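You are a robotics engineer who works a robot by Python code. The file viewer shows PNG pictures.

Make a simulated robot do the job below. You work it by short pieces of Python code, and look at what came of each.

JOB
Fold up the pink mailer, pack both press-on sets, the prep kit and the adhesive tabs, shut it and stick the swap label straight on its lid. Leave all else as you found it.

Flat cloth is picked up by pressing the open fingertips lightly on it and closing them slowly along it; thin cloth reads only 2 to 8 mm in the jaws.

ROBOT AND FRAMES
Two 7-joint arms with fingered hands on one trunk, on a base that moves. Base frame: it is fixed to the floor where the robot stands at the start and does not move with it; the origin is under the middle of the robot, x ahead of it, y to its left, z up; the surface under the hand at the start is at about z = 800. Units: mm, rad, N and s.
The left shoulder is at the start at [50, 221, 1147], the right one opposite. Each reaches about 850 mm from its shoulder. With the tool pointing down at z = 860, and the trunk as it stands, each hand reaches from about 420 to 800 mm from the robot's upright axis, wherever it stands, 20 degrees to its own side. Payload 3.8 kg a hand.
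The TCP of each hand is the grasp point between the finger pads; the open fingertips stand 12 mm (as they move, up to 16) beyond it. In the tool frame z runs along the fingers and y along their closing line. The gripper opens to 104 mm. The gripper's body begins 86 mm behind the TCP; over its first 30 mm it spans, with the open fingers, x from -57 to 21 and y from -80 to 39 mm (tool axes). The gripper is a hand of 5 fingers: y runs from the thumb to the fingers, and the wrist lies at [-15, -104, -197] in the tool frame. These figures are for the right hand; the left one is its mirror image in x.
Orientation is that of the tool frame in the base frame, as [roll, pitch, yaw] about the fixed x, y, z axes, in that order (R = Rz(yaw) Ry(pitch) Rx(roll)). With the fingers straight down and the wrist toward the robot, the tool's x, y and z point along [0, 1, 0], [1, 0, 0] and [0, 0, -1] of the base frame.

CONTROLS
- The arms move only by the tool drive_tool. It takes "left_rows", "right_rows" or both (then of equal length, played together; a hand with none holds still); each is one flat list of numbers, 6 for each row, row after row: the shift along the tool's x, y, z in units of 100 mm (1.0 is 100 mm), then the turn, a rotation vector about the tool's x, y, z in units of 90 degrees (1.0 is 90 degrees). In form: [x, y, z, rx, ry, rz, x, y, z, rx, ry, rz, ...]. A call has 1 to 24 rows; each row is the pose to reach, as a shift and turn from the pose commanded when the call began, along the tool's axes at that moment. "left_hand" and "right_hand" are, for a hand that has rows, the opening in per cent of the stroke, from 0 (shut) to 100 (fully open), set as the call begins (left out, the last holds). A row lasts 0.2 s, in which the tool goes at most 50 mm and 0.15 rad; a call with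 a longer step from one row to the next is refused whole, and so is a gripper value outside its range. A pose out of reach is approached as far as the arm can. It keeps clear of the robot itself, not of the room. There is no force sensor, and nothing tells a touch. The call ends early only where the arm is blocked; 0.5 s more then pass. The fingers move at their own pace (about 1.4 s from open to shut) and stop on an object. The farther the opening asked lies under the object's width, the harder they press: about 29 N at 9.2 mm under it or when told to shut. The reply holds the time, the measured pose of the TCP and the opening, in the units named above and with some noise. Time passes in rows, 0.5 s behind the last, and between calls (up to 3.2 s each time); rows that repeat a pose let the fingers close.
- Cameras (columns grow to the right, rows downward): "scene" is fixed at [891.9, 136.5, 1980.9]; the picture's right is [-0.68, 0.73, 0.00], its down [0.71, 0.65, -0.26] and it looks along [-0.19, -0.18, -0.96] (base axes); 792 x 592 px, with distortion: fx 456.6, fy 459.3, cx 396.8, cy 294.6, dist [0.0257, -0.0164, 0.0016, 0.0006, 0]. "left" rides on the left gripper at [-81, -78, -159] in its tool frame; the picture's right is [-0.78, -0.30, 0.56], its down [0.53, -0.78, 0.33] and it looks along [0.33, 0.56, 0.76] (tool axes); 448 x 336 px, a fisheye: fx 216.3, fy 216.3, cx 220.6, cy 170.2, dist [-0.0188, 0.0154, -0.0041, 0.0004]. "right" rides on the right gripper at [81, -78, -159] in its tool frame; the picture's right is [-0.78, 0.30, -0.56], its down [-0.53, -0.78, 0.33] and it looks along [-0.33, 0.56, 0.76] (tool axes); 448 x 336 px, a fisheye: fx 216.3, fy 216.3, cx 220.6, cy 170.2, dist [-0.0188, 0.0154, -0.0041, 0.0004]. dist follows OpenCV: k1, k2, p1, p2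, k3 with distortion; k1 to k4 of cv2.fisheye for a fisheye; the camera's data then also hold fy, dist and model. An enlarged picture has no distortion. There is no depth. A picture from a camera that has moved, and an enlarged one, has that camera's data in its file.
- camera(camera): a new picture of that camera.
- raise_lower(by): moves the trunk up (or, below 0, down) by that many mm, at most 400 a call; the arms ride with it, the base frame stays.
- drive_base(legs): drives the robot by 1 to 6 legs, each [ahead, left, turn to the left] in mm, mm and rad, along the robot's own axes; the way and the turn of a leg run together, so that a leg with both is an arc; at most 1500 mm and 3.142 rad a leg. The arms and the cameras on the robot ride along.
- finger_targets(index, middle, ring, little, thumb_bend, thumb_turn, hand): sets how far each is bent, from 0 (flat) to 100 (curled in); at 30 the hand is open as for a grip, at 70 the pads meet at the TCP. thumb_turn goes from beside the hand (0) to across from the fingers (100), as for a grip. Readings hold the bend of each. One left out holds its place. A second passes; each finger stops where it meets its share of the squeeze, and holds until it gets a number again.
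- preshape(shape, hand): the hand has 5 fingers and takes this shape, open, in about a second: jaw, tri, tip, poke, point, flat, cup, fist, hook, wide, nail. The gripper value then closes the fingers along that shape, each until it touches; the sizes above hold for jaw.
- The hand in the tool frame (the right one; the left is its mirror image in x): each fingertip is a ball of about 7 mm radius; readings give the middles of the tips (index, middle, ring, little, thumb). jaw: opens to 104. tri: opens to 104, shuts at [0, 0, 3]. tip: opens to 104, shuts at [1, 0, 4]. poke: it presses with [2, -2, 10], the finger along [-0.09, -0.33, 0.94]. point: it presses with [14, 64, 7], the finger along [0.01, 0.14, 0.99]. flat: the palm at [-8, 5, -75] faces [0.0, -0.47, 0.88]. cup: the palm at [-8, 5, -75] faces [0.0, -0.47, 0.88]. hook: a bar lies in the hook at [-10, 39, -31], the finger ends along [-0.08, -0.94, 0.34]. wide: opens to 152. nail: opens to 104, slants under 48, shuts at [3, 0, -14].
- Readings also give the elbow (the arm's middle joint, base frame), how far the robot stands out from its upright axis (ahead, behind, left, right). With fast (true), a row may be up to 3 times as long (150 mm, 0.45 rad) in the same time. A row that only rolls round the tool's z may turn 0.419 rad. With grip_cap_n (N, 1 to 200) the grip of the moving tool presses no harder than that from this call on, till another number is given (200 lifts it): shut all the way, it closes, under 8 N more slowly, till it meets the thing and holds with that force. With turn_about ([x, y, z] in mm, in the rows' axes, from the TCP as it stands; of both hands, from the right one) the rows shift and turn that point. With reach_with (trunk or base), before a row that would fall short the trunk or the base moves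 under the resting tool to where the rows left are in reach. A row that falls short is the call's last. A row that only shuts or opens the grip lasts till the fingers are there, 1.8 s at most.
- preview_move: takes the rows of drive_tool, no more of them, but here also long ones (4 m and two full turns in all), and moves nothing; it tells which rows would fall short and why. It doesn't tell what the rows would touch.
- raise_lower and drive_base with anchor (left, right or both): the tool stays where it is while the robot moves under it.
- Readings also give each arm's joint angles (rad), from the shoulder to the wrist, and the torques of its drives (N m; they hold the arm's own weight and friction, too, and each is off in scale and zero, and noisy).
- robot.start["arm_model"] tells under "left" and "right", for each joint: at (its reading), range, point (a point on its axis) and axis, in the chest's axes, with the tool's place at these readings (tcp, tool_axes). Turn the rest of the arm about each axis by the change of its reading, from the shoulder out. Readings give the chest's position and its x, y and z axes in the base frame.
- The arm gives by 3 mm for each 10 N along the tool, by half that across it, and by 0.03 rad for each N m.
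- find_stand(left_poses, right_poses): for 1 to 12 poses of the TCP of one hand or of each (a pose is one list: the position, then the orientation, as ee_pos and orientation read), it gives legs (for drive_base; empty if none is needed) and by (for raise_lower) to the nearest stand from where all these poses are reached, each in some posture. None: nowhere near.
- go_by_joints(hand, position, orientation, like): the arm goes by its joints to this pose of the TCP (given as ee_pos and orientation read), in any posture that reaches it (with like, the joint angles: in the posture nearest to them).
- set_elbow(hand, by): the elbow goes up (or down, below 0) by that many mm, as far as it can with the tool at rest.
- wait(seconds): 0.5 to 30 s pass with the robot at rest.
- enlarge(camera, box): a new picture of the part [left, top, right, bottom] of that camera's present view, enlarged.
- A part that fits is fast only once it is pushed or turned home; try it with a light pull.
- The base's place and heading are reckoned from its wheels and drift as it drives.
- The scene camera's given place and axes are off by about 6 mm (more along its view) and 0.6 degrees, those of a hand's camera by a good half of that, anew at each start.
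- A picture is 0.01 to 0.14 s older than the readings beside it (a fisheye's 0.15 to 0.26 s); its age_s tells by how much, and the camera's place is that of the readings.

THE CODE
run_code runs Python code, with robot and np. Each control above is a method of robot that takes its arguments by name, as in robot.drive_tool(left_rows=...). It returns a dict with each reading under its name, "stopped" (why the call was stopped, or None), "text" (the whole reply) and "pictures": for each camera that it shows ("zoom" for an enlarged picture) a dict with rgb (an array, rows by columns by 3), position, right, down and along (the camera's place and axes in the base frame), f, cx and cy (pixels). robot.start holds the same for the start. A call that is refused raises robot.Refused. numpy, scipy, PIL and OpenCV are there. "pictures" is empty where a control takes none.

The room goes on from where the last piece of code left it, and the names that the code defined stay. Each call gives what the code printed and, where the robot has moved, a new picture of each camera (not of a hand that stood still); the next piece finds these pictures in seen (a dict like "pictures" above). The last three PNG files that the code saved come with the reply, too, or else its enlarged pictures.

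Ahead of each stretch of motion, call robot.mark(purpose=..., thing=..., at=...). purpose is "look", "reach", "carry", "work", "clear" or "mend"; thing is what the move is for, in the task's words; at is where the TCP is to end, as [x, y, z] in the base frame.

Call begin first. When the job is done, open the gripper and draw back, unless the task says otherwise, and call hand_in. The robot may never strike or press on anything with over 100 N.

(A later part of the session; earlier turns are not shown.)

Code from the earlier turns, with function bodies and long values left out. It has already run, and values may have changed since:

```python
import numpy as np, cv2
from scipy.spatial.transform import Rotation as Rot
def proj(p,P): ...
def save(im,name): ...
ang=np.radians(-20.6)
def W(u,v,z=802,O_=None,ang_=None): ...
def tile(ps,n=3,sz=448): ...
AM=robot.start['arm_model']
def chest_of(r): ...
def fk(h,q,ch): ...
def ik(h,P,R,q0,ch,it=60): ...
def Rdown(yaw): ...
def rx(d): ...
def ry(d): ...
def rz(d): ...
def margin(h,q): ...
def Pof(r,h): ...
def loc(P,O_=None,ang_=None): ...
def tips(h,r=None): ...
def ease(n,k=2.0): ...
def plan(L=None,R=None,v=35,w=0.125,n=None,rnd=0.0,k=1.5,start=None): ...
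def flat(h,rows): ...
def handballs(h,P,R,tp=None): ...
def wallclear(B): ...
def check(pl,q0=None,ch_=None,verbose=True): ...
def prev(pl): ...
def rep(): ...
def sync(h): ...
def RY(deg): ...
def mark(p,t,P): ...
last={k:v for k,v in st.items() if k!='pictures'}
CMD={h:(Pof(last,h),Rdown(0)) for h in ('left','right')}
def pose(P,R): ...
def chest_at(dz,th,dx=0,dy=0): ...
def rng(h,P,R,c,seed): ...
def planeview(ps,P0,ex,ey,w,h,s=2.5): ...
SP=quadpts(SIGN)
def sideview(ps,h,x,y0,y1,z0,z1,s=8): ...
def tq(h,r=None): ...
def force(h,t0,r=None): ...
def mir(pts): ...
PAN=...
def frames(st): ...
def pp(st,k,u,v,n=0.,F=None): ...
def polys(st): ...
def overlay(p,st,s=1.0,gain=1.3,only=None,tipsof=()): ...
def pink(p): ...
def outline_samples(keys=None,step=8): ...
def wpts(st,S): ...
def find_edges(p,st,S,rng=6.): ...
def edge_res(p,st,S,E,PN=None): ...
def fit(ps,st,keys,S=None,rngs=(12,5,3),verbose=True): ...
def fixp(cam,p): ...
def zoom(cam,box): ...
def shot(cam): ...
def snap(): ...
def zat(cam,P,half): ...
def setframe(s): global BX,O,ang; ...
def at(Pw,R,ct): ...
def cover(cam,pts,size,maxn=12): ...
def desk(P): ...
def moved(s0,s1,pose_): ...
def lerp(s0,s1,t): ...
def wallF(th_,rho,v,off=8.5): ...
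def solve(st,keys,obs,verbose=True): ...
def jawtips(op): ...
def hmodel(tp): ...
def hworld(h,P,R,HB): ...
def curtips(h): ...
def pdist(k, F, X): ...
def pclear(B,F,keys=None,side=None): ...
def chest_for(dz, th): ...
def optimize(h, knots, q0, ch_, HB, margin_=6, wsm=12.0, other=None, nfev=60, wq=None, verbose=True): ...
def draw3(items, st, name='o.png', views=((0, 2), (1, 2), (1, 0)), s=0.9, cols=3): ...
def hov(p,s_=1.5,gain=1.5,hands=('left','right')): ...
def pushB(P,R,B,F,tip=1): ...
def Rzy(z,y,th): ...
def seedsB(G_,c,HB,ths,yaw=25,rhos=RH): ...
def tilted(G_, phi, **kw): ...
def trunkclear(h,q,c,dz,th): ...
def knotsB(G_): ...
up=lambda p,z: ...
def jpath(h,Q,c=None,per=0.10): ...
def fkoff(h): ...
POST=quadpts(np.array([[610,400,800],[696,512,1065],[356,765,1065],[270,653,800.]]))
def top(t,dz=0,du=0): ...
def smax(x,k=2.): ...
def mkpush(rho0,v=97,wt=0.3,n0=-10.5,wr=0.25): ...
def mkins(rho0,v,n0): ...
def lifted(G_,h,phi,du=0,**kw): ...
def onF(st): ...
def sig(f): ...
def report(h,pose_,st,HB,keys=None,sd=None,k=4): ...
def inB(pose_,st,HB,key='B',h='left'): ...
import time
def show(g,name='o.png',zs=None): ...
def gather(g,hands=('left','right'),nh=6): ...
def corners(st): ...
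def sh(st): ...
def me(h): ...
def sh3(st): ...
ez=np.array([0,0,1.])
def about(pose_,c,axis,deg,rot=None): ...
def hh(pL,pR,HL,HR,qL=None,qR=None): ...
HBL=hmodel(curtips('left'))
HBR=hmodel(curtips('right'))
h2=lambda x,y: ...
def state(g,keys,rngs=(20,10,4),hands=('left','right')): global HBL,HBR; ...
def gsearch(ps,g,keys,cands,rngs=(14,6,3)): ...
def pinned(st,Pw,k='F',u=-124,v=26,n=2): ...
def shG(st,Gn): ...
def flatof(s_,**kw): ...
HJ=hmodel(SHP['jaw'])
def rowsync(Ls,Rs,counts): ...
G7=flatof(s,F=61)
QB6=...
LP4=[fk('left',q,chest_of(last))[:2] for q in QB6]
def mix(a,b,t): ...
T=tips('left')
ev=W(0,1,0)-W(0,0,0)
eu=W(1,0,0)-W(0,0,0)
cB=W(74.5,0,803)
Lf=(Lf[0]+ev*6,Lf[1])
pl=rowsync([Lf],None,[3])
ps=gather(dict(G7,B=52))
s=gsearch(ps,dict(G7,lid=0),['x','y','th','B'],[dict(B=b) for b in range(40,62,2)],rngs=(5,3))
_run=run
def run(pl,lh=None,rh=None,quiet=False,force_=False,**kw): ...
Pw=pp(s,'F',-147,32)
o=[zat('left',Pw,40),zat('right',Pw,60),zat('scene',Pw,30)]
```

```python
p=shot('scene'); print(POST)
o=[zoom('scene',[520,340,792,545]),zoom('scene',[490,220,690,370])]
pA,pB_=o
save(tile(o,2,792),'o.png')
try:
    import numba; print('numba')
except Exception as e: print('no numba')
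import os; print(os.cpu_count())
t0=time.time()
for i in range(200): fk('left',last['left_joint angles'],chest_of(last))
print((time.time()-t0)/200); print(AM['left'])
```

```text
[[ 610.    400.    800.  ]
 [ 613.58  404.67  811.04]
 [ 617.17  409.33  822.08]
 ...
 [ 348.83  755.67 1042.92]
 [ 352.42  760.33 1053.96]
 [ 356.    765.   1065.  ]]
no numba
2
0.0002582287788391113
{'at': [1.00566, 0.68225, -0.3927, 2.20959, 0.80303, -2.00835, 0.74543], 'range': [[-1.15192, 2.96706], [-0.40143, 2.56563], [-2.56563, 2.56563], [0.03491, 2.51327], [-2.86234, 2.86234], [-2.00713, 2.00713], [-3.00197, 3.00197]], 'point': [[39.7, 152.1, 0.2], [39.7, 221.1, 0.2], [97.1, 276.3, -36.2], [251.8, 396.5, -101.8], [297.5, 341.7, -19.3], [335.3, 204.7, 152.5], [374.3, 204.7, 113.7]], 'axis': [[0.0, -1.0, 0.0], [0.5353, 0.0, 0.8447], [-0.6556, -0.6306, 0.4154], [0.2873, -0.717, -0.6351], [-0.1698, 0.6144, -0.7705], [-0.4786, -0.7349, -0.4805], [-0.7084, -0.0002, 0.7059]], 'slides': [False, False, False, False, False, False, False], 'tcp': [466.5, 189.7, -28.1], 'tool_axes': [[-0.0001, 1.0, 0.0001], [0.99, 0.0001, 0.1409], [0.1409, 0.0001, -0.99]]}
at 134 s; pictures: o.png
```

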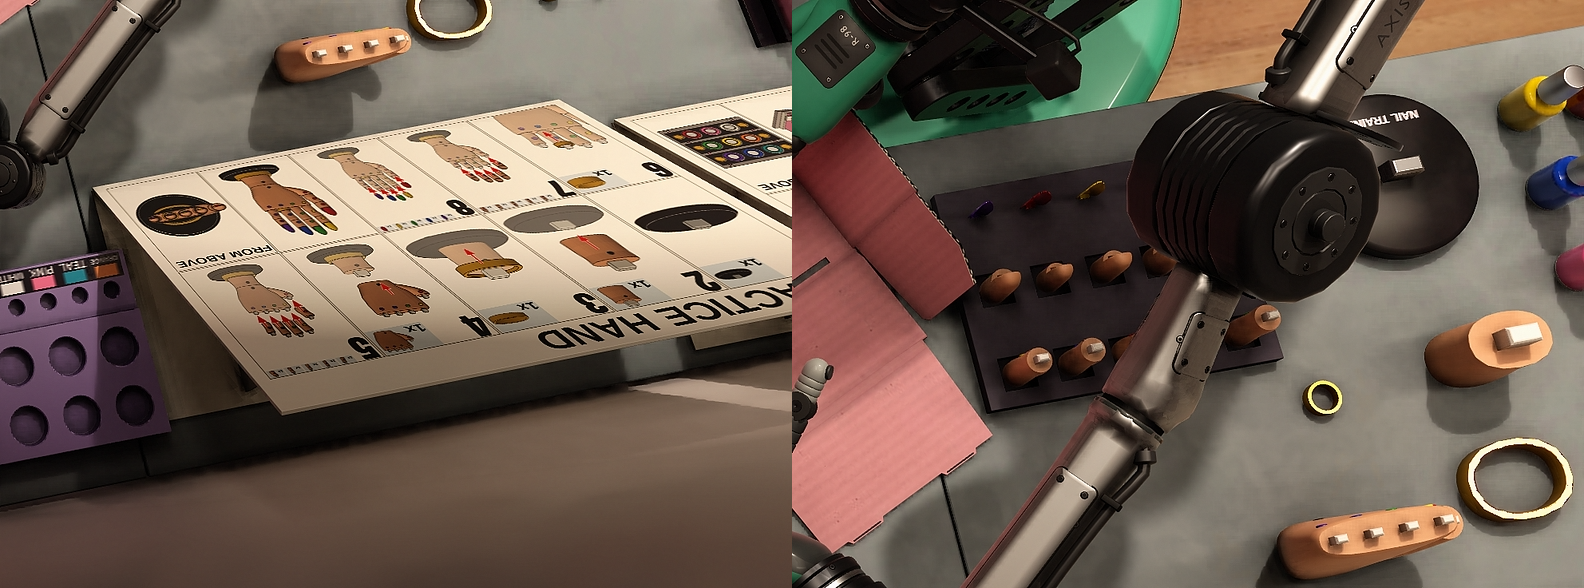

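```python
src='''
def bfk(h,Q,ch):
    m=AM[h]; N=len(Q); R=np.broadcast_to(ch[1],(N,3,3)).copy(); t=np.broadcast_to(ch[0],(N,3)).copy(); pts=np.zeros((N,7,3)); axs=np.zeros((N,7,3))
    for i in range(7):
        p=np.array(m['point'][i]); a=np.array(m['axis'][i]); a=a/np.linalg.norm(a); K=np.array([[0,-a[2],a[1]],[a[2],0,-a[0]],[-a[1],a[0],0]])
        pts[:,i]=R@p+t; axs[:,i]=R@a; d=Q[:,i]-m['at'][i]
        Ri=np.eye(3)+np.sin(d)[:,None,None]*K+(1-np.cos(d))[:,None,None]*(K@K); R=R@Ri; t=pts[:,i]-R@p
    return R@np.array(m['tcp'])+t,R@np.array(m['tool_axes']).T,pts,axs
def bik(h,P,R,Q,ch,it=40,mg=0.1):
    lo,hi=np.array(AM[h]['range']).T; lo=lo+mg; hi=hi-mg; lo[3]=0.35; Q=np.clip(Q,lo,hi)
    for i in range(it):
        p,r,pts,axs=bfk(h,Q,ch); e=np.concatenate([(P-p)/300.,Rot.from_matrix(R@r.transpose(0,2,1)).as_rotvec()],1)
        J=np.concatenate([np.cross(axs,p[:,None]-pts)/300.,axs],2).transpose(0,2,1)
        def stp(J): return (J.transpose(0,2,1)@np.linalg.solve(J@J.transpose(0,2,1)+3e-4*np.eye(6),e[...,None]))[...,0]
        dq=stp(J); bad=((Q<=lo+1e-6)&(dq<0))|((Q>=hi-1e-6)&(dq>0)); dq=stp(J*~bad[:,None,:])
        Q=np.clip(Q+dq*np.minimum(1,0.35/np.maximum(abs(dq).max(1),1e-9))[:,None],lo,hi)
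    return Q,np.linalg.norm(e,axis=1)*300
def barm(h,Q,ch):
    p,R,pts,axs=bfk(h,Q,ch); B=[]; rr=[]
    def seg(a,b,r,n):
        for t in np.linspace(0,1,n): B.append(a+(b-a)*t); rr.append(r)
    seg(pts[:,2],pts[:,3],42,5); seg(pts[:,3]-axs[:,3]*22,pts[:,3]+axs[:,3]*22,62,2); seg(pts[:,3],pts[:,4],45,3); seg(pts[:,4],pts[:,5],34,6); seg(pts[:,5]-axs[:,5]*24,pts[:,5]+axs[:,5]*24,44,2)
    sx=1 if h=='right' else -1; T=lambda v:p+R@(np.array(v)*[sx,1,1])
    seg(pts[:,5],T([-15,-50,-143]),40,3); seg(T([-15,-50,-143]),T([-15,5,-88]),42,3); B.append(T([84,-85,-168])); rr.append(26)
    return np.stack(B,1),np.array(rr),pts
from scipy.spatial import cKDTree
OBS=cKDTree(np.vstack([SP,POST]))
def bclear(h,Q,ch,dz,th):
    B,rr,pts=barm(h,Q,ch); o=(OBS.query(B.reshape(-1,3))[0].reshape(B.shape[:2])-rr).min(1)
    L=(B[:,5:]-[2.5,1.5,0])@rz(th); tc=[]
    for lo,hi in (([-200,-140,950+dz],[120-dz*.15,140,1100+dz]),([-200,-125,300],[190-dz*.2,125,880+dz*.7])):
        tc.append((np.linalg.norm(L-np.clip(L,lo,hi),axis=2)-rr[5:]).min(1))
    return np.minimum(np.minimum(o,np.minimum(*tc)+20),(B[:,:18,2]-rr[:18]).min(1)-880)
def seeds(h,n=24,seed=0):
    r=np.random.RandomState(seed); sg=1 if h=='left' else -1
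    return np.c_[r.uniform(0.5,2.2,n),r.uniform(0,1.2,n),r.uniform(-2.2,0.3,n),r.uniform(0.7,2,n),sg*r.uniform(0.3,2.6,n),-sg*r.uniform(0.6,1.8,n),sg*r.uniform(0,2.6,n)]
def feas(h,poses,dz,th,n=16):
    ch=chest_for(dz,th); S=seeds(h,n); P=np.repeat(np.array([p[0] for p in poses]),n,0); R=np.repeat(np.array([p[1] for p in poses]),n,0)
    Q,e=bik(h,P,R,np.tile(S,(len(poses),1)),ch); c=np.where(e<1.5,np.minimum(bclear(h,Q,ch,dz,th),99),-100-e).reshape(len(poses),n); j=c.argmax(1)
    return c.max(1),Q.reshape(len(poses),n,7)[np.arange(len(poses)),j]
def Wb(b,u,v,z): return W(u,v,z,np.array([b['x'],b['y']]),np.radians(b['th']))
def Rb(b,yaw): return Rdown(np.radians(b['th']+yaw))
'''
open('lib7.py','w').write(src); exec(src)
print(AM['right']['at'])
def sideposes(b,sg,yaw=90):
    Y=-sg*yaw
    return [(Wb(b,0,sg*207,892),Rb(b,Y)@rx(-25)),(Wb(b,0,sg*128,928),Rb(b,Y)@rx(-20)),(Wb(b,0,sg*110,885),Rb(b,Y)),(Wb(b,0,sg*115.5,835),Rb(b,Y)@rx(5))]
def holdpose(b,sg,roll=45,yaw=0): return (Wb(b,0,sg*90,842),Rb(b,yaw)@ry(-sg*roll))
b=dict(G7); print((rz(-b['th'])@holdpose(b,-1)[1]).T.round(2))
t0=time.time()
for x,y,th in ((492,-15,-12),(540,30,-5),(560,50,5),(600,60,5),(560,40,15),(540,30,-25),(580,60,-25),(580,60,-45)):
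  b=dict(x=x,y=y,th=th)
  for dz,hd in ((30,-21),(30,0),(130,-21),(130,0)):
    cl,_=feas('left',sideposes(b,1)+[holdpose(b,1)],dz,hd); cr,_=feas('right',sideposes(b,-1)+[holdpose(b,-1),holdpose(b,-1,35)],dz,hd)
    print((x,y,th),(dz,hd),'A: Lside',cl[:4].round().astype(int),'Rhold',cr[4:].round().astype(int),'| B: Rside',cr[:4].round().astype(int),'Lhold',cl[4:].round().astype(int))
print(time.time()-t0)
```

```text
[1.38632, 0.81472, -0.98105, 2.06211, -2.20226, 1.67464, -2.12459]
[[-0.    0.71  0.71]
 [ 1.    0.    0.  ]
 [-0.    0.71 -0.71]]
(492, -15, -12) (30, -21) A: Lside [82 99 99 99] Rhold [13 26] | B: Rside [-16  16  58  36] Lhold [45]
(492, -15, -12) (30, 0) A: Lside [82 99 99 99] Rhold [ 3 11] | B: Rside [-16  14  51  34] Lhold [41]
(492, -15, -12) (130, -21) A: Lside [84 99 99 99] Rhold [38 52] | B: Rside [-16  26  62  45] Lhold [46]
(492, -15, -12) (130, 0) A: Lside [-114   99   99   99] Rhold [35 47] | B: Rside [-16  26  67  52] Lhold [36]
(540, 30, -5) (30, -21) A: Lside [51 99 99 99] Rhold [12 13] | B: Rside [-2 61 70 58] Lhold [38]
(540, 30, -5) (30, 0) A: Lside [52 99 99 99] Rhold [-18 -16] | B: Rside [14 62 93 74] Lhold [39]
(540, 30, -5) (130, -21) A: Lside [57 99 99 99] Rhold [34 53] | B: Rside [-127 -107 -110 -123] Lhold [43]
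(540, 30, -5) (130, 0) A: Lside [-127   99   99   99] Rhold [34 55] | B: Rside [39 82 99 90] Lhold [36]
(560, 50, 5) (30, -21) A: Lside [62 99 99 99] Rhold [14 41] | B: Rside [-144 -122 -118 -125] Lhold [43]
(560, 50, 5) (30, 0) A: Lside [62 99 99 99] Rhold [ 3 -8] | B: Rside [37 63 74 56] Lhold [47]
(560, 50, 5) (130, -21) A: Lside [69 99 99 99] Rhold [-102 -103] | B: Rside [-187 -160 -155 -166] Lhold [42]
(560, 50, 5) (130, 0) A: Lside [66 99 99 99] Rhold [23 55] | B: Rside [-126   77   99 -106] Lhold [47]
(600, 60, 5) (30, -21) A: Lside [33 99 99 99] Rhold [16 50] | B: Rside [-173 -154 -151 -157] Lhold [42]
(600, 60, 5) (30, 0) A: Lside [34 99 99 99] Rhold [17 21] | B: Rside [-110   26   49   38] Lhold [45]
(600, 60, 5) (130, -21) A: Lside [40 99 99 99] Rhold [-133 -129] | B: Rside [-215 -191 -187 -198] Lhold [46]
(600, 60, 5) (130, 0) A: Lside [-130   99   99 -107] Rhold [14 57] | B: Rside [-154 -128 -125 -137] Lhold [38]
(560, 40, 15) (30, -21) A: Lside [83 99 99 99] Rhold [  -1 -106] | B: Rside [-194 -162 -147 -151] Lhold [41]
(560, 40, 15) (30, 0) A: Lside [85 99 99 99] Rhold [19 38] | B: Rside [-130   15   45   32] Lhold [40]
(560, 40, 15) (130, -21) A: Lside [86 99 99 99] Rhold [-135 -153] | B: Rside [-235 -198 -183 -192] Lhold [42]
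(560, 40, 15) (130, 0) A: Lside [83 99 99 99] Rhold [13 45] | B: Rside [-174 -136 -121 -131] Lhold [45]
(540, 30, -25) (30, -21) A: Lside [-118   99   99   99] Rhold [-180   38] | B: Rside [-22  38  93  76] Lhold [29]
(540, 30, -25) (30, 0) A: Lside [-171 -121   99   99] Rhold [-284 -114] | B: Rside [-19  25  76  52] Lhold [29]
(540, 30, -25) (130, -21) A: Lside [-159 -102   99   99] Rhold [-103 -151] | B: Rside [-24  41  97  82] Lhold [30]
(540, 30, -25) (130, 0) A: Lside [-212 -159 -130 -137] Rhold [-109 -141] | B: Rside [-21  41  97  79] Lhold [29]
(580, 60, -25) (30, -21) A: Lside [-156   99   99   99] Rhold [-153   31] | B: Rside [-14  67  99  85] Lhold [28]
(580, 60, -25) (30, 0) A: Lside [-207 -156 -123 -125] Rhold [-163   53] | B: Rside [ 4 60 99 75] Lhold [28]
(580, 60, -25) (130, -21) A: Lside [-194 -137 -102 -110] Rhold [-105 -110] | B: Rside [ -10   72   99 -104] Lhold [30]
(580, 60, -25) (130, 0) A: Lside [-247 -193 -161 -167] Rhold [-105 -133] | B: Rside [-1 76 99 99] Lhold [-129]
(580, 60, -45) (30, -21) A: Lside [-225 -158 -108 -108] Rhold [32 54] | B: Rside [33 66 99 75] Lhold [28]
(580, 60, -45) (30, 0) A: Lside [-282 -218 -169 -168] Rhold [34 35] | B: Rside [26 32 99 99] Lhold [-141]
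(580, 60, -45) (130, -21) A: Lside [-262 -193 -145 -150] Rhold [-109   55] | B: Rside [38 69 99 90] Lhold [-137]
(580, 60, -45) (130, 0) A: Lside [-319 -252 -205 -209] Rhold [33 58] | B: Rside [34 68 99 99] Lhold [-190]
9.446497201919556
at 134 s; pictures: none, as the robot has not moved
```

```python
src='''
def mkc(k,u,v,ref=1,tipset=(0,1,2),n0=-9.5,wu=0.4,wv=0.4,extra=None):
    def f(P,R,B,F):
        L=(B[list(tipset),:3]-F[k][1])@F[k][0]; Lr=(B[ref,:3]-F[k][1])@F[k][0]
        n=smax(L[:,2])-0.7 if n0<0 else -smax(-L[:,2])+0.7
        r=[1.5*(n-n0),wu*(Lr[0]-u),wv*(Lr[1]-v)]
        return r+(list(extra(P,R,B,F)) if extra else [])
    return f
def mkp(Pw,ref=1,w=0.7,extra=None):
    def f(P,R,B,F): return list(w*(B[ref,:3]-Pw))+(list(extra(P,R,B,F)) if extra else [])
    return f
def mkq(pose_,w=1.,wr=100.):
    def f(P,R,B,F): return list(w*(P-pose_[0]))+list(wr*Rot.from_matrix(R@pose_[1].T).as_rotvec())
    return f
def axes(R): return 'y',(rz(-np.degrees(ang))@R[:,1]).round(2).tolist(),'z',(rz(-np.degrees(ang))@R[:,2]).round(2).tolist()
def opt(h,K,q0,HB,other=None,nfev=30,ch=None,wsm=12.,pr=True):
    ch=ch or chest_of(last); Q,c=optimize(h,K,q0,ch,HB,nfev=nfev,verbose=False,other=other,wsm=wsm); Ps=[fk(h,q,ch)[:2] for q in Q]
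    if pr:
        print('cost %.0f'%c)
        for k,p_,q in zip(K,Ps,Q):
            B=hworld(h,*p_,HB); print(loc(p_[0]).round().tolist(),*axes(p_[1]),'tip1',loc(B[1,:3]).round().tolist(),'th',loc(B[4,:3]).round().tolist(),report(h,p_,k['st'],HB,k=3),'zmin %.0f'%(B[:,2]-B[:,3]).min(),'m %.2f'%margin(h,q))
    return Q,Ps
'''
open('lib8.py','w').write(src); exec(src)
HBL=hmodel(curtips('left')); HBR=hmodel(curtips('right')); oR=hworld('right',*me('right'),HBR)
G7['F']=61; sdB={'B':-1,'lid':-1,'eBL':-1,'dL':-1}
def kn(st,task,free=(0,1,2,3),m=5,side=None,keys=None): return dict(st=st,task=task,free=list(free),m=m,side=side,keys=keys)
K=[kn(dict(G7,B=68),mkq(LP4[0]),side=sdB),
   kn(dict(G7,B=80),mkc('B',140,102),side=sdB),
   kn(dict(G7,B=78,eBL=6),mkc('eBL',130,150,tipset=(1,2,3)),side=sdB),
   kn(dict(G7,B=76,eBL=35),mkc('eBL',126,162,tipset=(1,2,3)),side={'eBL':-1}),
   kn(dict(G7,B=72,eBL=68),mkc('eBL',124,163,tipset=(0,1,2,3)),side={'eBL':-1}),
   kn(dict(G7,B=66,eBL=104),mkc('eBL',122,160,tipset=(0,1,2,3)),side={'eBL':-1})]
QE,LE=opt('left',K,np.array([QB6[0],QB6[1]]+[QB6[1]]*4),HBL,other=oR)
draw3([(K[i]['st'],[hworld('left',*LE[i],HBL),oR]) for i in (2,5)],G7)
```

```text
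cost 10
[74.0, 136.0, 936.0] y [0.68, -0.54, -0.5] z [-0.68, -0.71, -0.17] tip1 [123.0, 100.0, 888.0] th [26.0, 185.0, 974.0] ['35:dL 3', '1:lid 4', '0:lid 6'] zmin 861 m 0.32
[52.0, 140.0, 916.0] y [0.62, -0.56, -0.54] z [-0.73, -0.67, -0.14] tip1 [97.0, 103.0, 865.0] th [8.0, 191.0, 958.0] ['2:eBL 1', '1:B 2', '3:eBL 5'] zmin 838 m 0.29
[46.0, 183.0, 909.0] y [0.65, -0.49, -0.58] z [-0.69, -0.71, -0.16] tip1 [93.0, 150.0, 856.0] th [0.0, 228.0, 954.0] ['2:eBL 1', '1:eBL 1', '22:eBL 6'] zmin 831 m 0.28
[26.0, 194.0, 912.0] y [0.6, -0.54, -0.6] z [-0.73, -0.67, -0.12] tip1 [68.0, 158.0, 857.0] th [-16.0, 242.0, 957.0] ['1:eBL -0', '0:eBL 4', '2:eBL 7'] zmin 832 m 0.22
[13.0, 182.0, 916.0] y [0.55, -0.6, -0.59] z [-0.78, -0.63, -0.08] tip1 [52.0, 142.0, 862.0] th [-24.0, 235.0, 960.0] ['1:eBL 1', '0:eBL 2', '16:eBL 10'] zmin 835 m 0.17
[14.0, 158.0, 917.0] y [0.52, -0.64, -0.56] z [-0.8, -0.6, -0.06] tip1 [51.0, 114.0, 865.0] th [-21.0, 214.0, 959.0] ['0:eBL 1', '1:eBL 2', '10:eBL 5'] zmin 837 m 0.17
at 134 s; pictures: o.png
```

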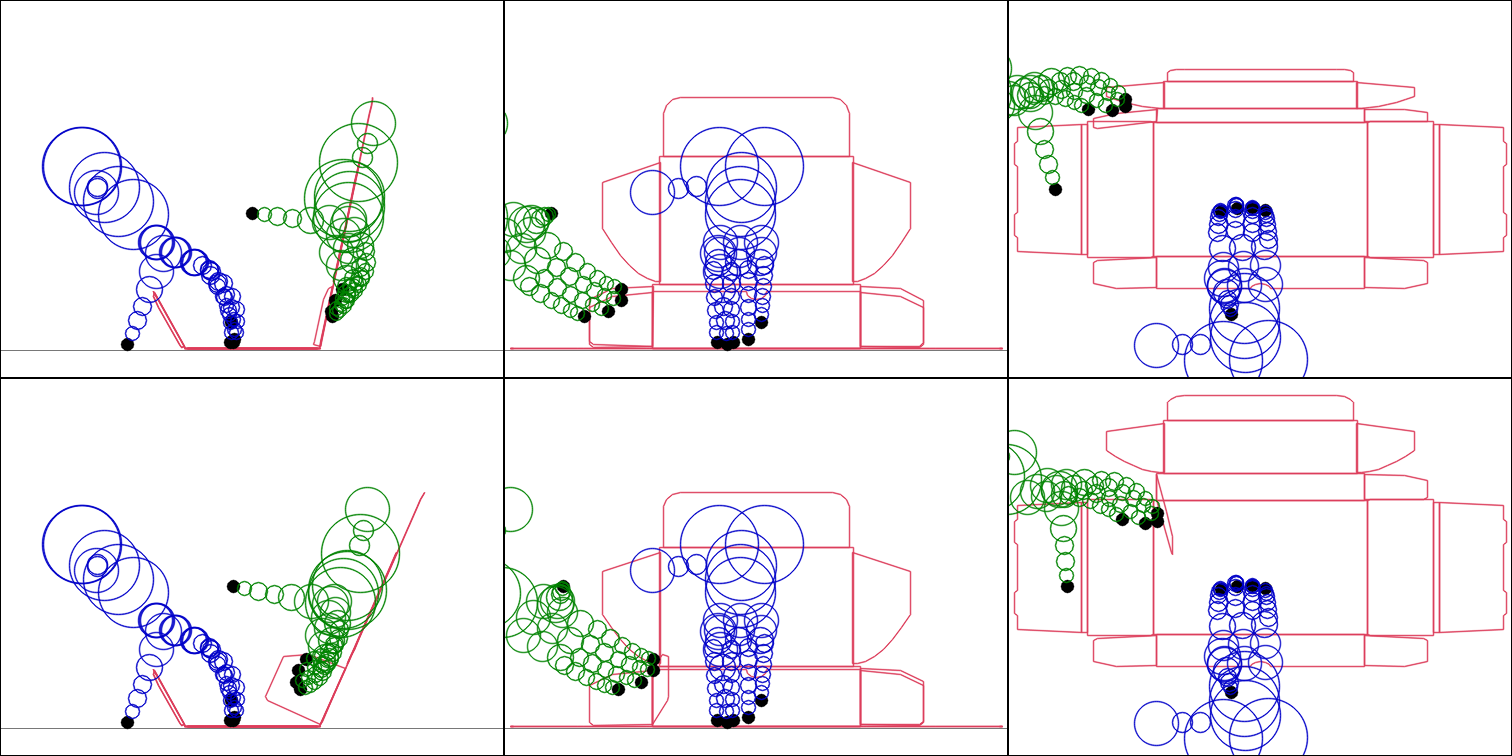

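```python
pl=plan(L=[LE[0],LE[1],LE[2],LE[3],LE[4],LE[5]],v=20,rnd=0.5); check(pl)
mark('work','pink mailer: fold back left ear',LE[5][0]); run(pl)
ps=gather(dict(G7,B=60))
s=gsearch(ps,dict(G7,lid=0,eBL=100),['x','y','th','B'],[dict(B=b) for b in range(30,82,3)],rngs=(6,3))
show(s)
```

```text
n 12 errL 0.0 margL 0.07 errR 0.0 margR 0.20 | hands 47 sign 57 wall 173 
  qL [ 0.97  0.77 -0.69  0.64  2.07 -1.93  0.06] [ 355.  303. 1054.] 
  qR [ 1.2  -0.06 -1.71  1.57 -2.66  1.44 -1.59] [ 212. -271. 1044.]
L loc [ 14.4 159.  916.9] dev [ 0.5  0.5 -0.3] drot [ 0.3  0.1 -0.3] open 136.3 q [ 0.98  0.76 -0.68  0.62  2.04 -1.95  0.06] elb [ 361.  301. 1052.]
R loc [-80.3  34.6 811.8] dev [ 3.8 -0.3 13.1] drot [-0.8 -3.6 -0.6] open 101.2 q [ 1.22 -0.05 -1.72  1.62 -2.71  1.48 -1.55] elb [ 216. -268. 1047.]
  sign clr 57 chest [-0.9, -1.3, 1184.5] t 136.5 stopped None
{'x': 492.52, 'y': -14.62, 'th': -12.03, 'B': 51.91} n 339 rms 1.02
at 137 s; pictures: scene, left, o.png
```

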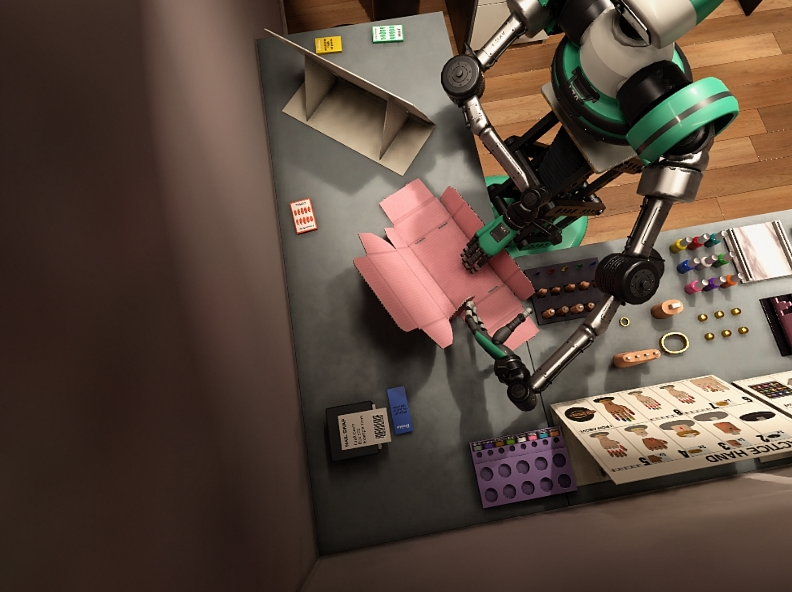

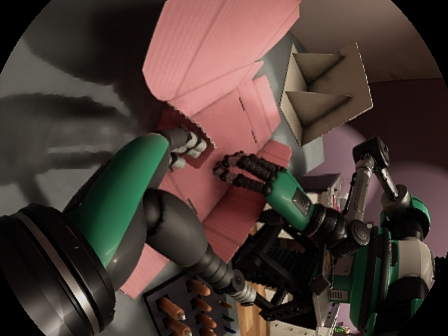

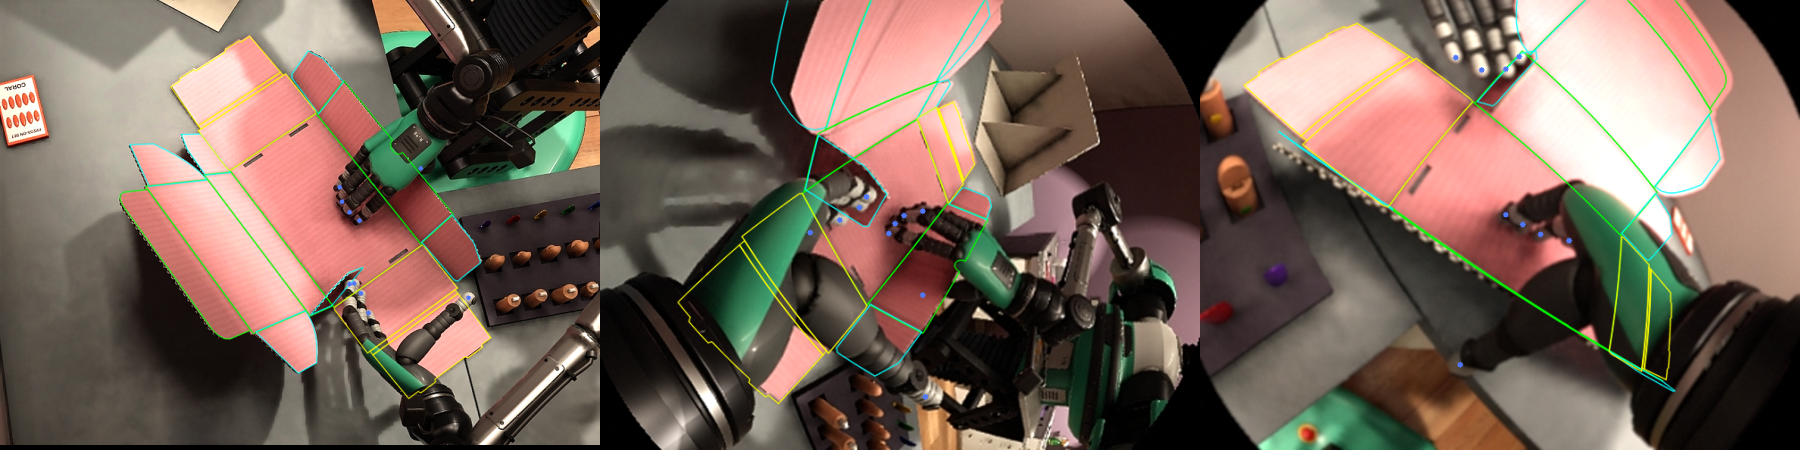

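```python
Lo=(CMD['left'][0]+ev*58-eu*12+ez*6,CMD['left'][1])
pl=plan(L=[Lo],v=20); check(pl)
mark('clear','pink mailer: back left ear',Lo[0]); run(pl,quiet=True)
ps=gather(dict(G7,B=52))
s=gsearch(ps,dict(G7,lid=0,eBL=60),['x','y','th','B'],[dict(B=b) for b in range(30,62,3)],rngs=(6,3))
def cmp(st,key,vals,Pc,views=(('scene',35),('left',60),('right',60)),name='o.png',gain=1.3):
    ims=[]; cols=[(255,255,0),(0,255,0),(0,255,255),(80,120,255),(255,255,255)]
    for c,hf in views:
        p=zat(c,Pc,hf); im=cv2.resize(np.clip(p['rgb']*float(gain),0,255).astype('uint8'),(600,int(600*p['rgb'].shape[0]/p['rgb'].shape[1])),interpolation=cv2.INTER_CUBIC); f=600/p['rgb'].shape[1]
        for v_,col in zip(vals,cols):
            for k in ([key] if key in PAN else ['i'+key[1]]):
                uv=(proj(p,polys(dict(st,**{key:v_}))[k])+.5)*f-.5; cv2.polylines(im,[np.clip(uv*8,-1e6,1e6).round().astype(np.int32)],True,col,1,cv2.LINE_AA,3)
        ims.append(im)
    save(tile(ims,len(ims),600),name)
cmp(s,'eBL',(45,60,76),pp(s,'eBL',110,150))
```

```text
n 5 errL 0.0 margL 0.00 errR 0.0 margR 0.20 | hands 81 sign 57 wall 157 
  qL [ 1.19  0.83 -1.27  0.4   2.43 -2.01 -0.15] [ 370.  303. 1087.] 
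  qR [ 1.2  -0.06 -1.71  1.57 -2.66  1.44 -1.59] [ 212. -271. 1044.]
{'x': 492.73, 'y': -14.44, 'th': -11.95, 'B': 47.67} n 314 rms 1.08
at 138 s; pictures: scene, left, o.png
```

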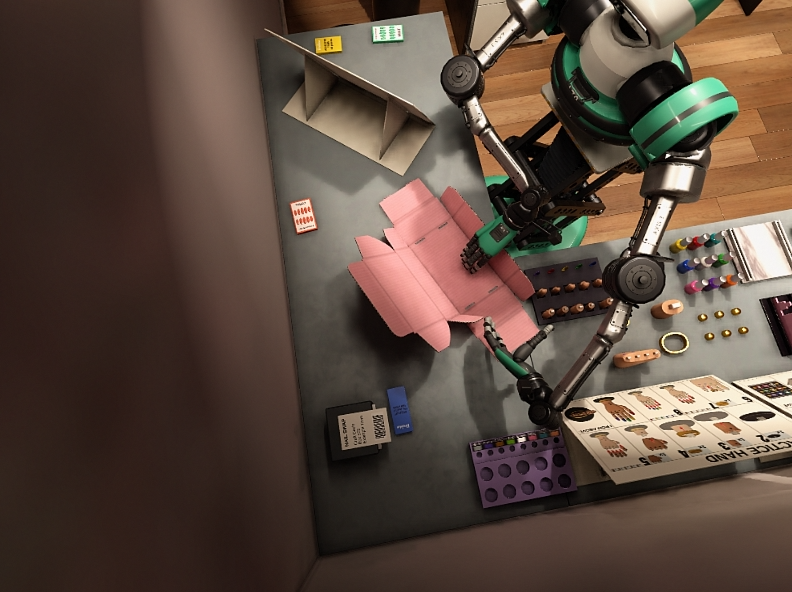

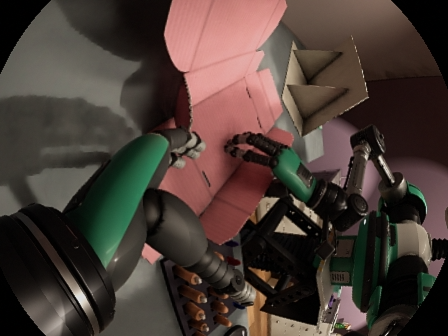

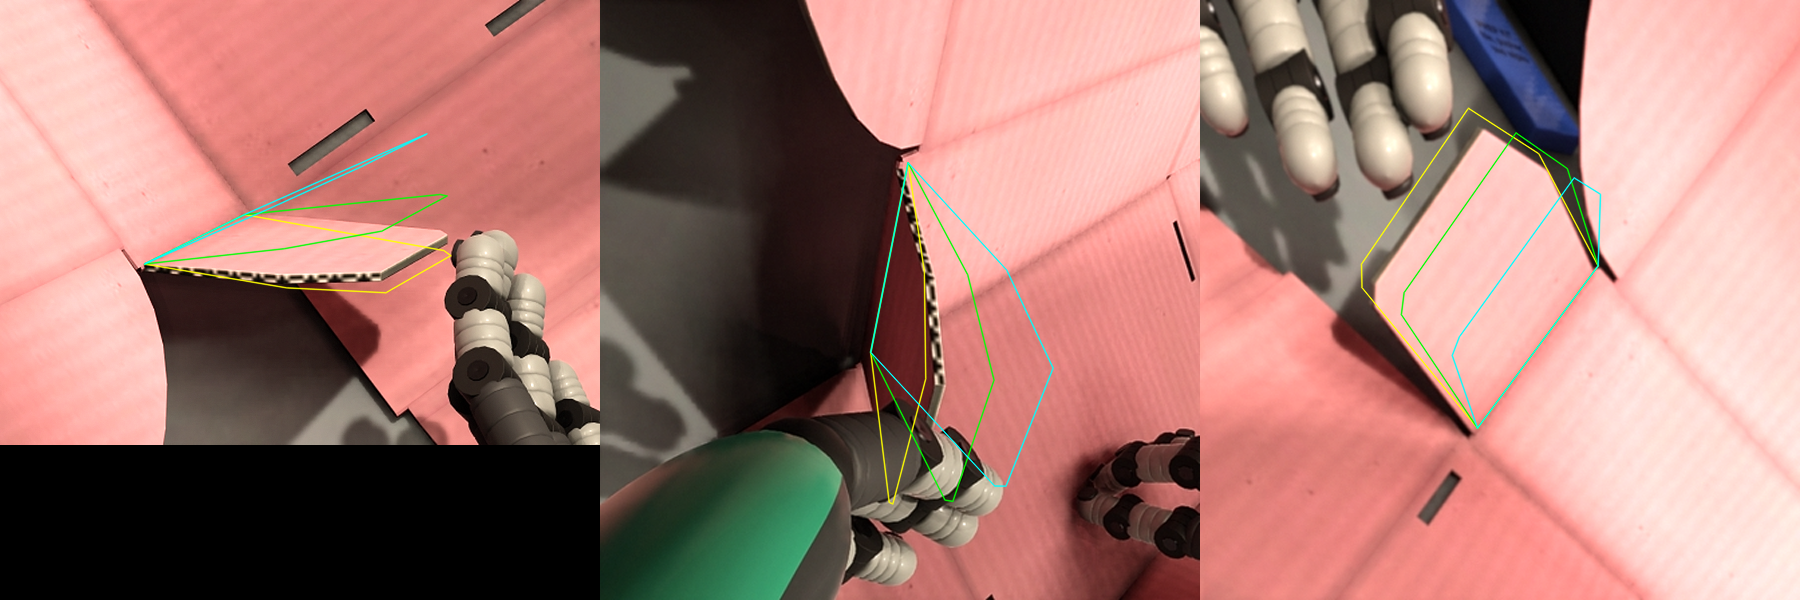

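```python
G7.update(B=48,eBL=50,x=492.6,y=-14.5,th=-12.0); setframe(G7)
q=np.array(last['left_joint angles']); print(q)
K=[kn(dict(G7,eBL=50),mkq(CMD['left'],0.3,30),m=2),
   kn(dict(G7,eBL=70),mkc('eBL',114,165,tipset=(0,1,2,3),wu=0.25,wv=0.25),side={'eBL':-1}),
   kn(dict(G7,eBL=98),mkc('eBL',112,166,tipset=(0,1,2,3),wu=0.25,wv=0.25),side={'eBL':-1}),
   kn(dict(G7,eBL=125),mkc('eBL',112,166,tipset=(0,1,2,3),wu=0.25,wv=0.25),side={'eBL':-1})]
QE2,LE2=opt('left',K,np.array([q,QE[5],QE[5],QE[5]]),HBL,other=oR)
print(hh(LE2[-1],me('right'),HBL,HBR))
```

```text
[ 1.18  0.83 -1.22  0.41  2.39 -2.01 -0.14]
cost 6
[2.0, 215.0, 922.0] y [0.55, -0.62, -0.56] z [-0.78, -0.62, -0.08] tip1 [41.0, 173.0, 871.0] th [-35.0, 270.0, 964.0] ['1:eBL 11', '0:eBL 13', '16:eBL 13'] zmin 842 m 0.12
[22.0, 185.0, 914.0] y [0.59, -0.61, -0.54] z [-0.76, -0.64, -0.1] tip1 [64.0, 144.0, 864.0] th [-18.0, 238.0, 955.0] ['0:eBL 1', '1:eBL 2', '10:eBL 8'] zmin 836 m 0.15
[23.0, 162.0, 914.0] y [0.57, -0.64, -0.52] z [-0.77, -0.63, -0.07] tip1 [63.0, 118.0, 864.0] th [-16.0, 217.0, 953.0] ['1:eBL 1', '0:eBL 2', '10:eBL 7'] zmin 834 m 0.13
[25.0, 140.0, 911.0] y [0.55, -0.65, -0.51] z [-0.78, -0.62, -0.05] tip1 [65.0, 94.0, 863.0] th [-13.0, 196.0, 950.0] ['1:eBL 1', '0:eBL 3', '16:eBL 4'] zmin 832 m 0.12
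('d 83 L65 R49', [-199.0, 272.0, 1039.0], [-174.0, 115.0, 977.0])
at 138 s; pictures: none, as the robot has not moved
```

```python
Lb=mix(LE2[1],LE2[0],0.6)
pl=plan(L=[LE2[1],LE2[2],LE2[3]],v=24,rnd=0.4); pl2=plan(L=[LE2[2],Lb],v=26,rnd=0.4,start={'left':LE2[3]})
pl={'left':pl['left']+pl2['left']}; check(pl)
mark('work','pink mailer: crease back left ear',LE2[3][0]); run(pl,quiet=True)
ps=gather(dict(G7,B=48))
s=gsearch(ps,dict(G7,lid=0,eBL=70),['x','y','th','B'],[dict(B=b) for b in range(36,62,3)],rngs=(6,3))
cmp(s,'eBL',(62,76,87),pp(s,'eBL',110,150)); print(report('left',me('left'),dict(s,eBL=62),HBL))
```

```text
n 11 errL 0.0 margL 0.03 errR 0.0 margR 0.20 | hands 86 sign 56 wall 160 
  qL [ 1.14  0.89 -1.19  0.55  2.42 -1.9  -0.08] [ 361.  321. 1084.] 
  qR [ 1.2  -0.06 -1.71  1.58 -2.66  1.45 -1.59] [ 213. -271. 1043.]
{'x': 492.1, 'y': -14.09, 'th': -12.21, 'B': 33.29} n 322 rms 1.10
['1:eBL 6', '0:eBL 9', '16:eBL 12', '10:eBL 12']
at 141 s; pictures: scene, left, o.png
```

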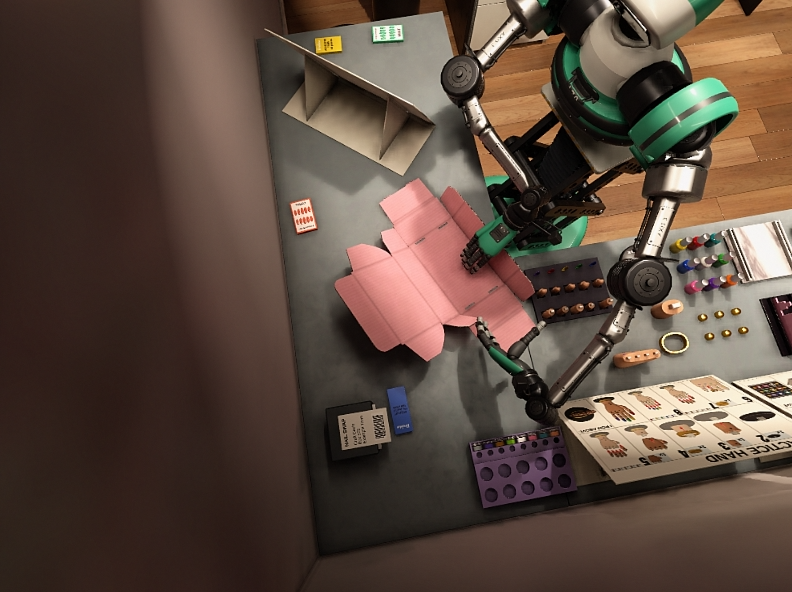

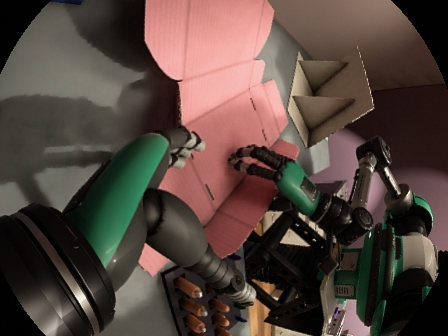

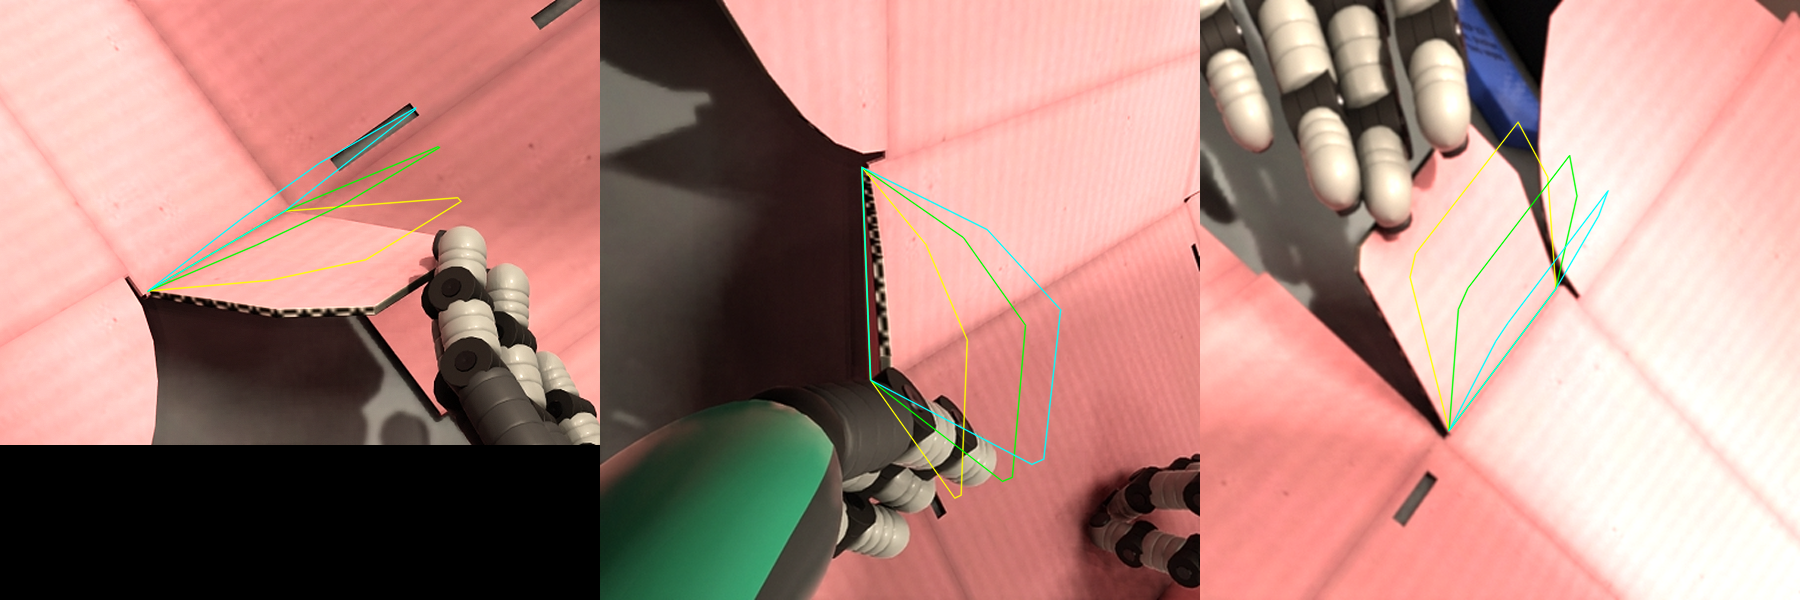

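```python
cmp(s,'eBL',(36,42,48),pp(s,'eBL',110,150))
for e_ in (38,42,46): print(e_,inB(me('left'),dict(s,eBL=e_),hmodel(curtips('left')),'eBL').round().tolist())
for p_ in pl['left']: print(inB(p_,dict(G7,eBL=50),HBL,'eBL')[:2].round().tolist())
```

```text
38 [[104.0, 197.0, 30.0], [91.0, 189.0, 21.0], [81.0, 199.0, 9.0], [80.0, 214.0, -14.0], [76.0, 343.0, 61.0]]
42 [[104.0, 199.0, 24.0], [91.0, 190.0, 15.0], [81.0, 200.0, 3.0], [80.0, 213.0, -21.0], [76.0, 347.0, 45.0]]
46 [[104.0, 200.0, 18.0], [91.0, 191.0, 10.0], [81.0, 200.0, -3.0], [80.0, 211.0, -27.0], [76.0, 349.0, 29.0]]
[[118.0, 203.0, 5.0], [103.0, 201.0, 4.0]]
[[123.0, 187.0, 8.0], [108.0, 185.0, 7.0]]
[[127.0, 171.0, 14.0], [113.0, 169.0, 13.0]]
[[127.0, 157.0, 29.0], [113.0, 155.0, 28.0]]
[[127.0, 145.0, 42.0], [112.0, 143.0, 41.0]]
[[127.0, 140.0, 47.0], [112.0, 138.0, 46.0]]
[[127.0, 145.0, 42.0], [112.0, 143.0, 41.0]]
[[126.0, 158.0, 30.0], [112.0, 156.0, 29.0]]
[[124.0, 174.0, 19.0], [110.0, 172.0, 17.0]]
[[122.0, 188.0, 9.0], [108.0, 186.0, 7.0]]
[[121.0, 193.0, 5.0], [107.0, 192.0, 4.0]]
at 141 s; pictures: o.png
```

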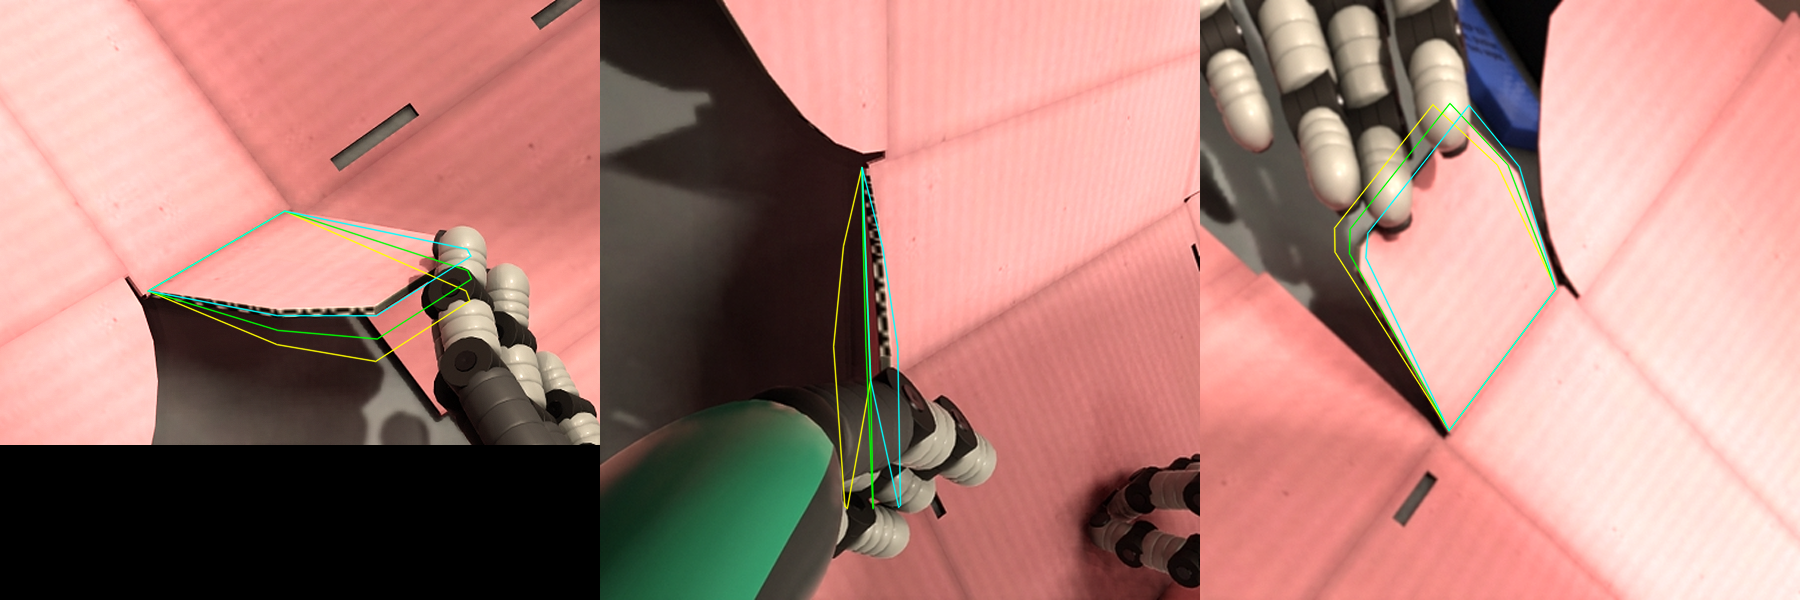

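```python
def sweep(h,rows,sts,HB,keys=None,sub=3,start=None,sd=None):
    # least clearance along the rows, for each state given
    out=[]; prev_=start or CMD[h]; sts=sts if isinstance(sts,list) else [sts]; Fs=[frames(x) for x in sts]; ks=keys or list(PAN)
    for p_ in rows:
        best_=(1e9,)
        for t in np.arange(1,sub+1)/sub:
            B=hworld(h,*mix(prev_,p_,t),HB)
            for F in Fs:
                c=pclear(B,F,ks,sd); i,j=np.unravel_index(c.argmin(),c.shape)
                if c[i,j]<best_[0]: best_=(c[i,j],j,ks[i])
        out.append('%d:%s %.0f'%(best_[1],best_[2],best_[0])); prev_=p_
    return out
q=np.array(last['left_joint angles']); print(q,loc(tips('left')).round().tolist())
IDX=[-6,58.3,3.4]   # left index tip, jaw open
Rs=RY(-80)@rx(-18)
La=(CMD['left'][0]+ev*16+ez*22-eu*10,CMD['left'][1])
Lh=at(W(62,185,905),Rs,IDX)
pl=plan(L=[(La[0],La[1],14),Lh],v=30,rnd=0.5); qq=check(pl)
print(sweep('left',pl['left'],[dict(s,eBL=49),dict(s,B=48,eBL=49)],HBL)); print(sweep('left',pl['left'],[dict(s,B=48,eBL=49)],HJ))
print([hh(p_,me('right'),HJ,HBR)[0] for p_ in pl['left'][::3]])
B,rr,_=barm('left',qq['left'][None],chest_of(last)); print((OBS.query(B[0])[0]-rr).min())
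```

```text
[ 1.13  0.87 -1.13  0.53  2.36 -1.92 -0.08] [[59.0, 161.0, 881.0], [55.0, 161.0, 864.0], [47.0, 176.0, 856.0], [52.0, 201.0, 848.0], [-28.0, 257.0, 961.0]]
n 19 errL 0.0 margL 0.10 errR 0.0 margR 0.20 | hands 122 sign 56 wall 155 
  qL [ 0.86  1.24 -0.87  1.16  2.37 -1.33 -1.62] [ 299.  409. 1108.] 
  qR [ 1.2  -0.06 -1.71  1.58 -2.66  1.44 -1.59] [ 213. -271. 1043.]
['16:eBL -0', '16:eBL 6', '16:eBL 17', '1:eBL 21', '1:eBL 17', '1:eBL 15', '1:eBL 14', '1:eBL 15', '1:eBL 16', '1:eBL 18', '1:eBL 21', '1:eBL 23', '1:eBL 25', '1:eBL 27', '1:eBL 28', '1:eBL 29', '1:eBL 29', '1:eBL 29', '1:eBL 29']
['16:eBL 13', '15:eBL 19', '15:eBL 29', '15:eBL 35', '16:eBL 32', '16:eBL 30', '1:eBL 29', '1:eBL 27', '1:eBL 26', '1:eBL 26', '1:eBL 26', '1:eBL 26', '1:eBL 27', '1:eBL 27', '1:eBL 28', '1:eBL 28', '1:eBL 28', '0:eBL 28', '0:eBL 27']
['d 110 L65 R49', 'd 131 L65 R49', 'd 136 L65 R49', 'd 150 L0 R6', 'd 153 L0 R6', 'd 155 L0 R6', 'd 155 L0 R6']
70.30432815230024
at 141 s; pictures: none, as the robot has not moved
```

```python
mark('mend','pink mailer: back left ear, new approach',Lh[0]); run(pl,lh=100)
HBL=hmodel(curtips('left')); print(curtips('left').tolist())
ps=gather(dict(G7,B=45))
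s=gsearch(ps,dict(G7,lid=0,eBL=49),['x','y','th','B'],[dict(B=b) for b in range(24,56,3)],rngs=(6,3))
cmp(s,'eBL',(40,49),pp(s,'eBL',110,150))
```

```text
L loc [ 58.7 242.3 890.8] dev [0.6 0.6 0.6] drot [ 0.3 -0.2 -0.2] open 101.4 q [ 0.9   1.24 -0.91  1.15  2.38 -1.33 -1.62] elb [ 302.  410. 1108.]
R loc [-80.7  35.  811.6] dev [ 4.   0.1 12.9] drot [-0.8 -3.6 -0.5] open 102.8 q [ 1.22 -0.05 -1.71  1.62 -2.71  1.48 -1.56] elb [ 215. -272. 1046.]
  sign clr 56 chest [-0.2, -1.5, 1182.5] t 145.0 stopped None
[[5.7, 58.8, 2.9], [-11.2, 59.8, 4.5], [-27.9, 59.6, -0.3], [-42.7, 57.4, -18.9], [-0.7, -58.7, 1.7]]
{'x': 492.44, 'y': -14.36, 'th': -12.07, 'B': 33.41} n 356 rms 0.98
at 145 s; pictures: scene, left, o.png
```

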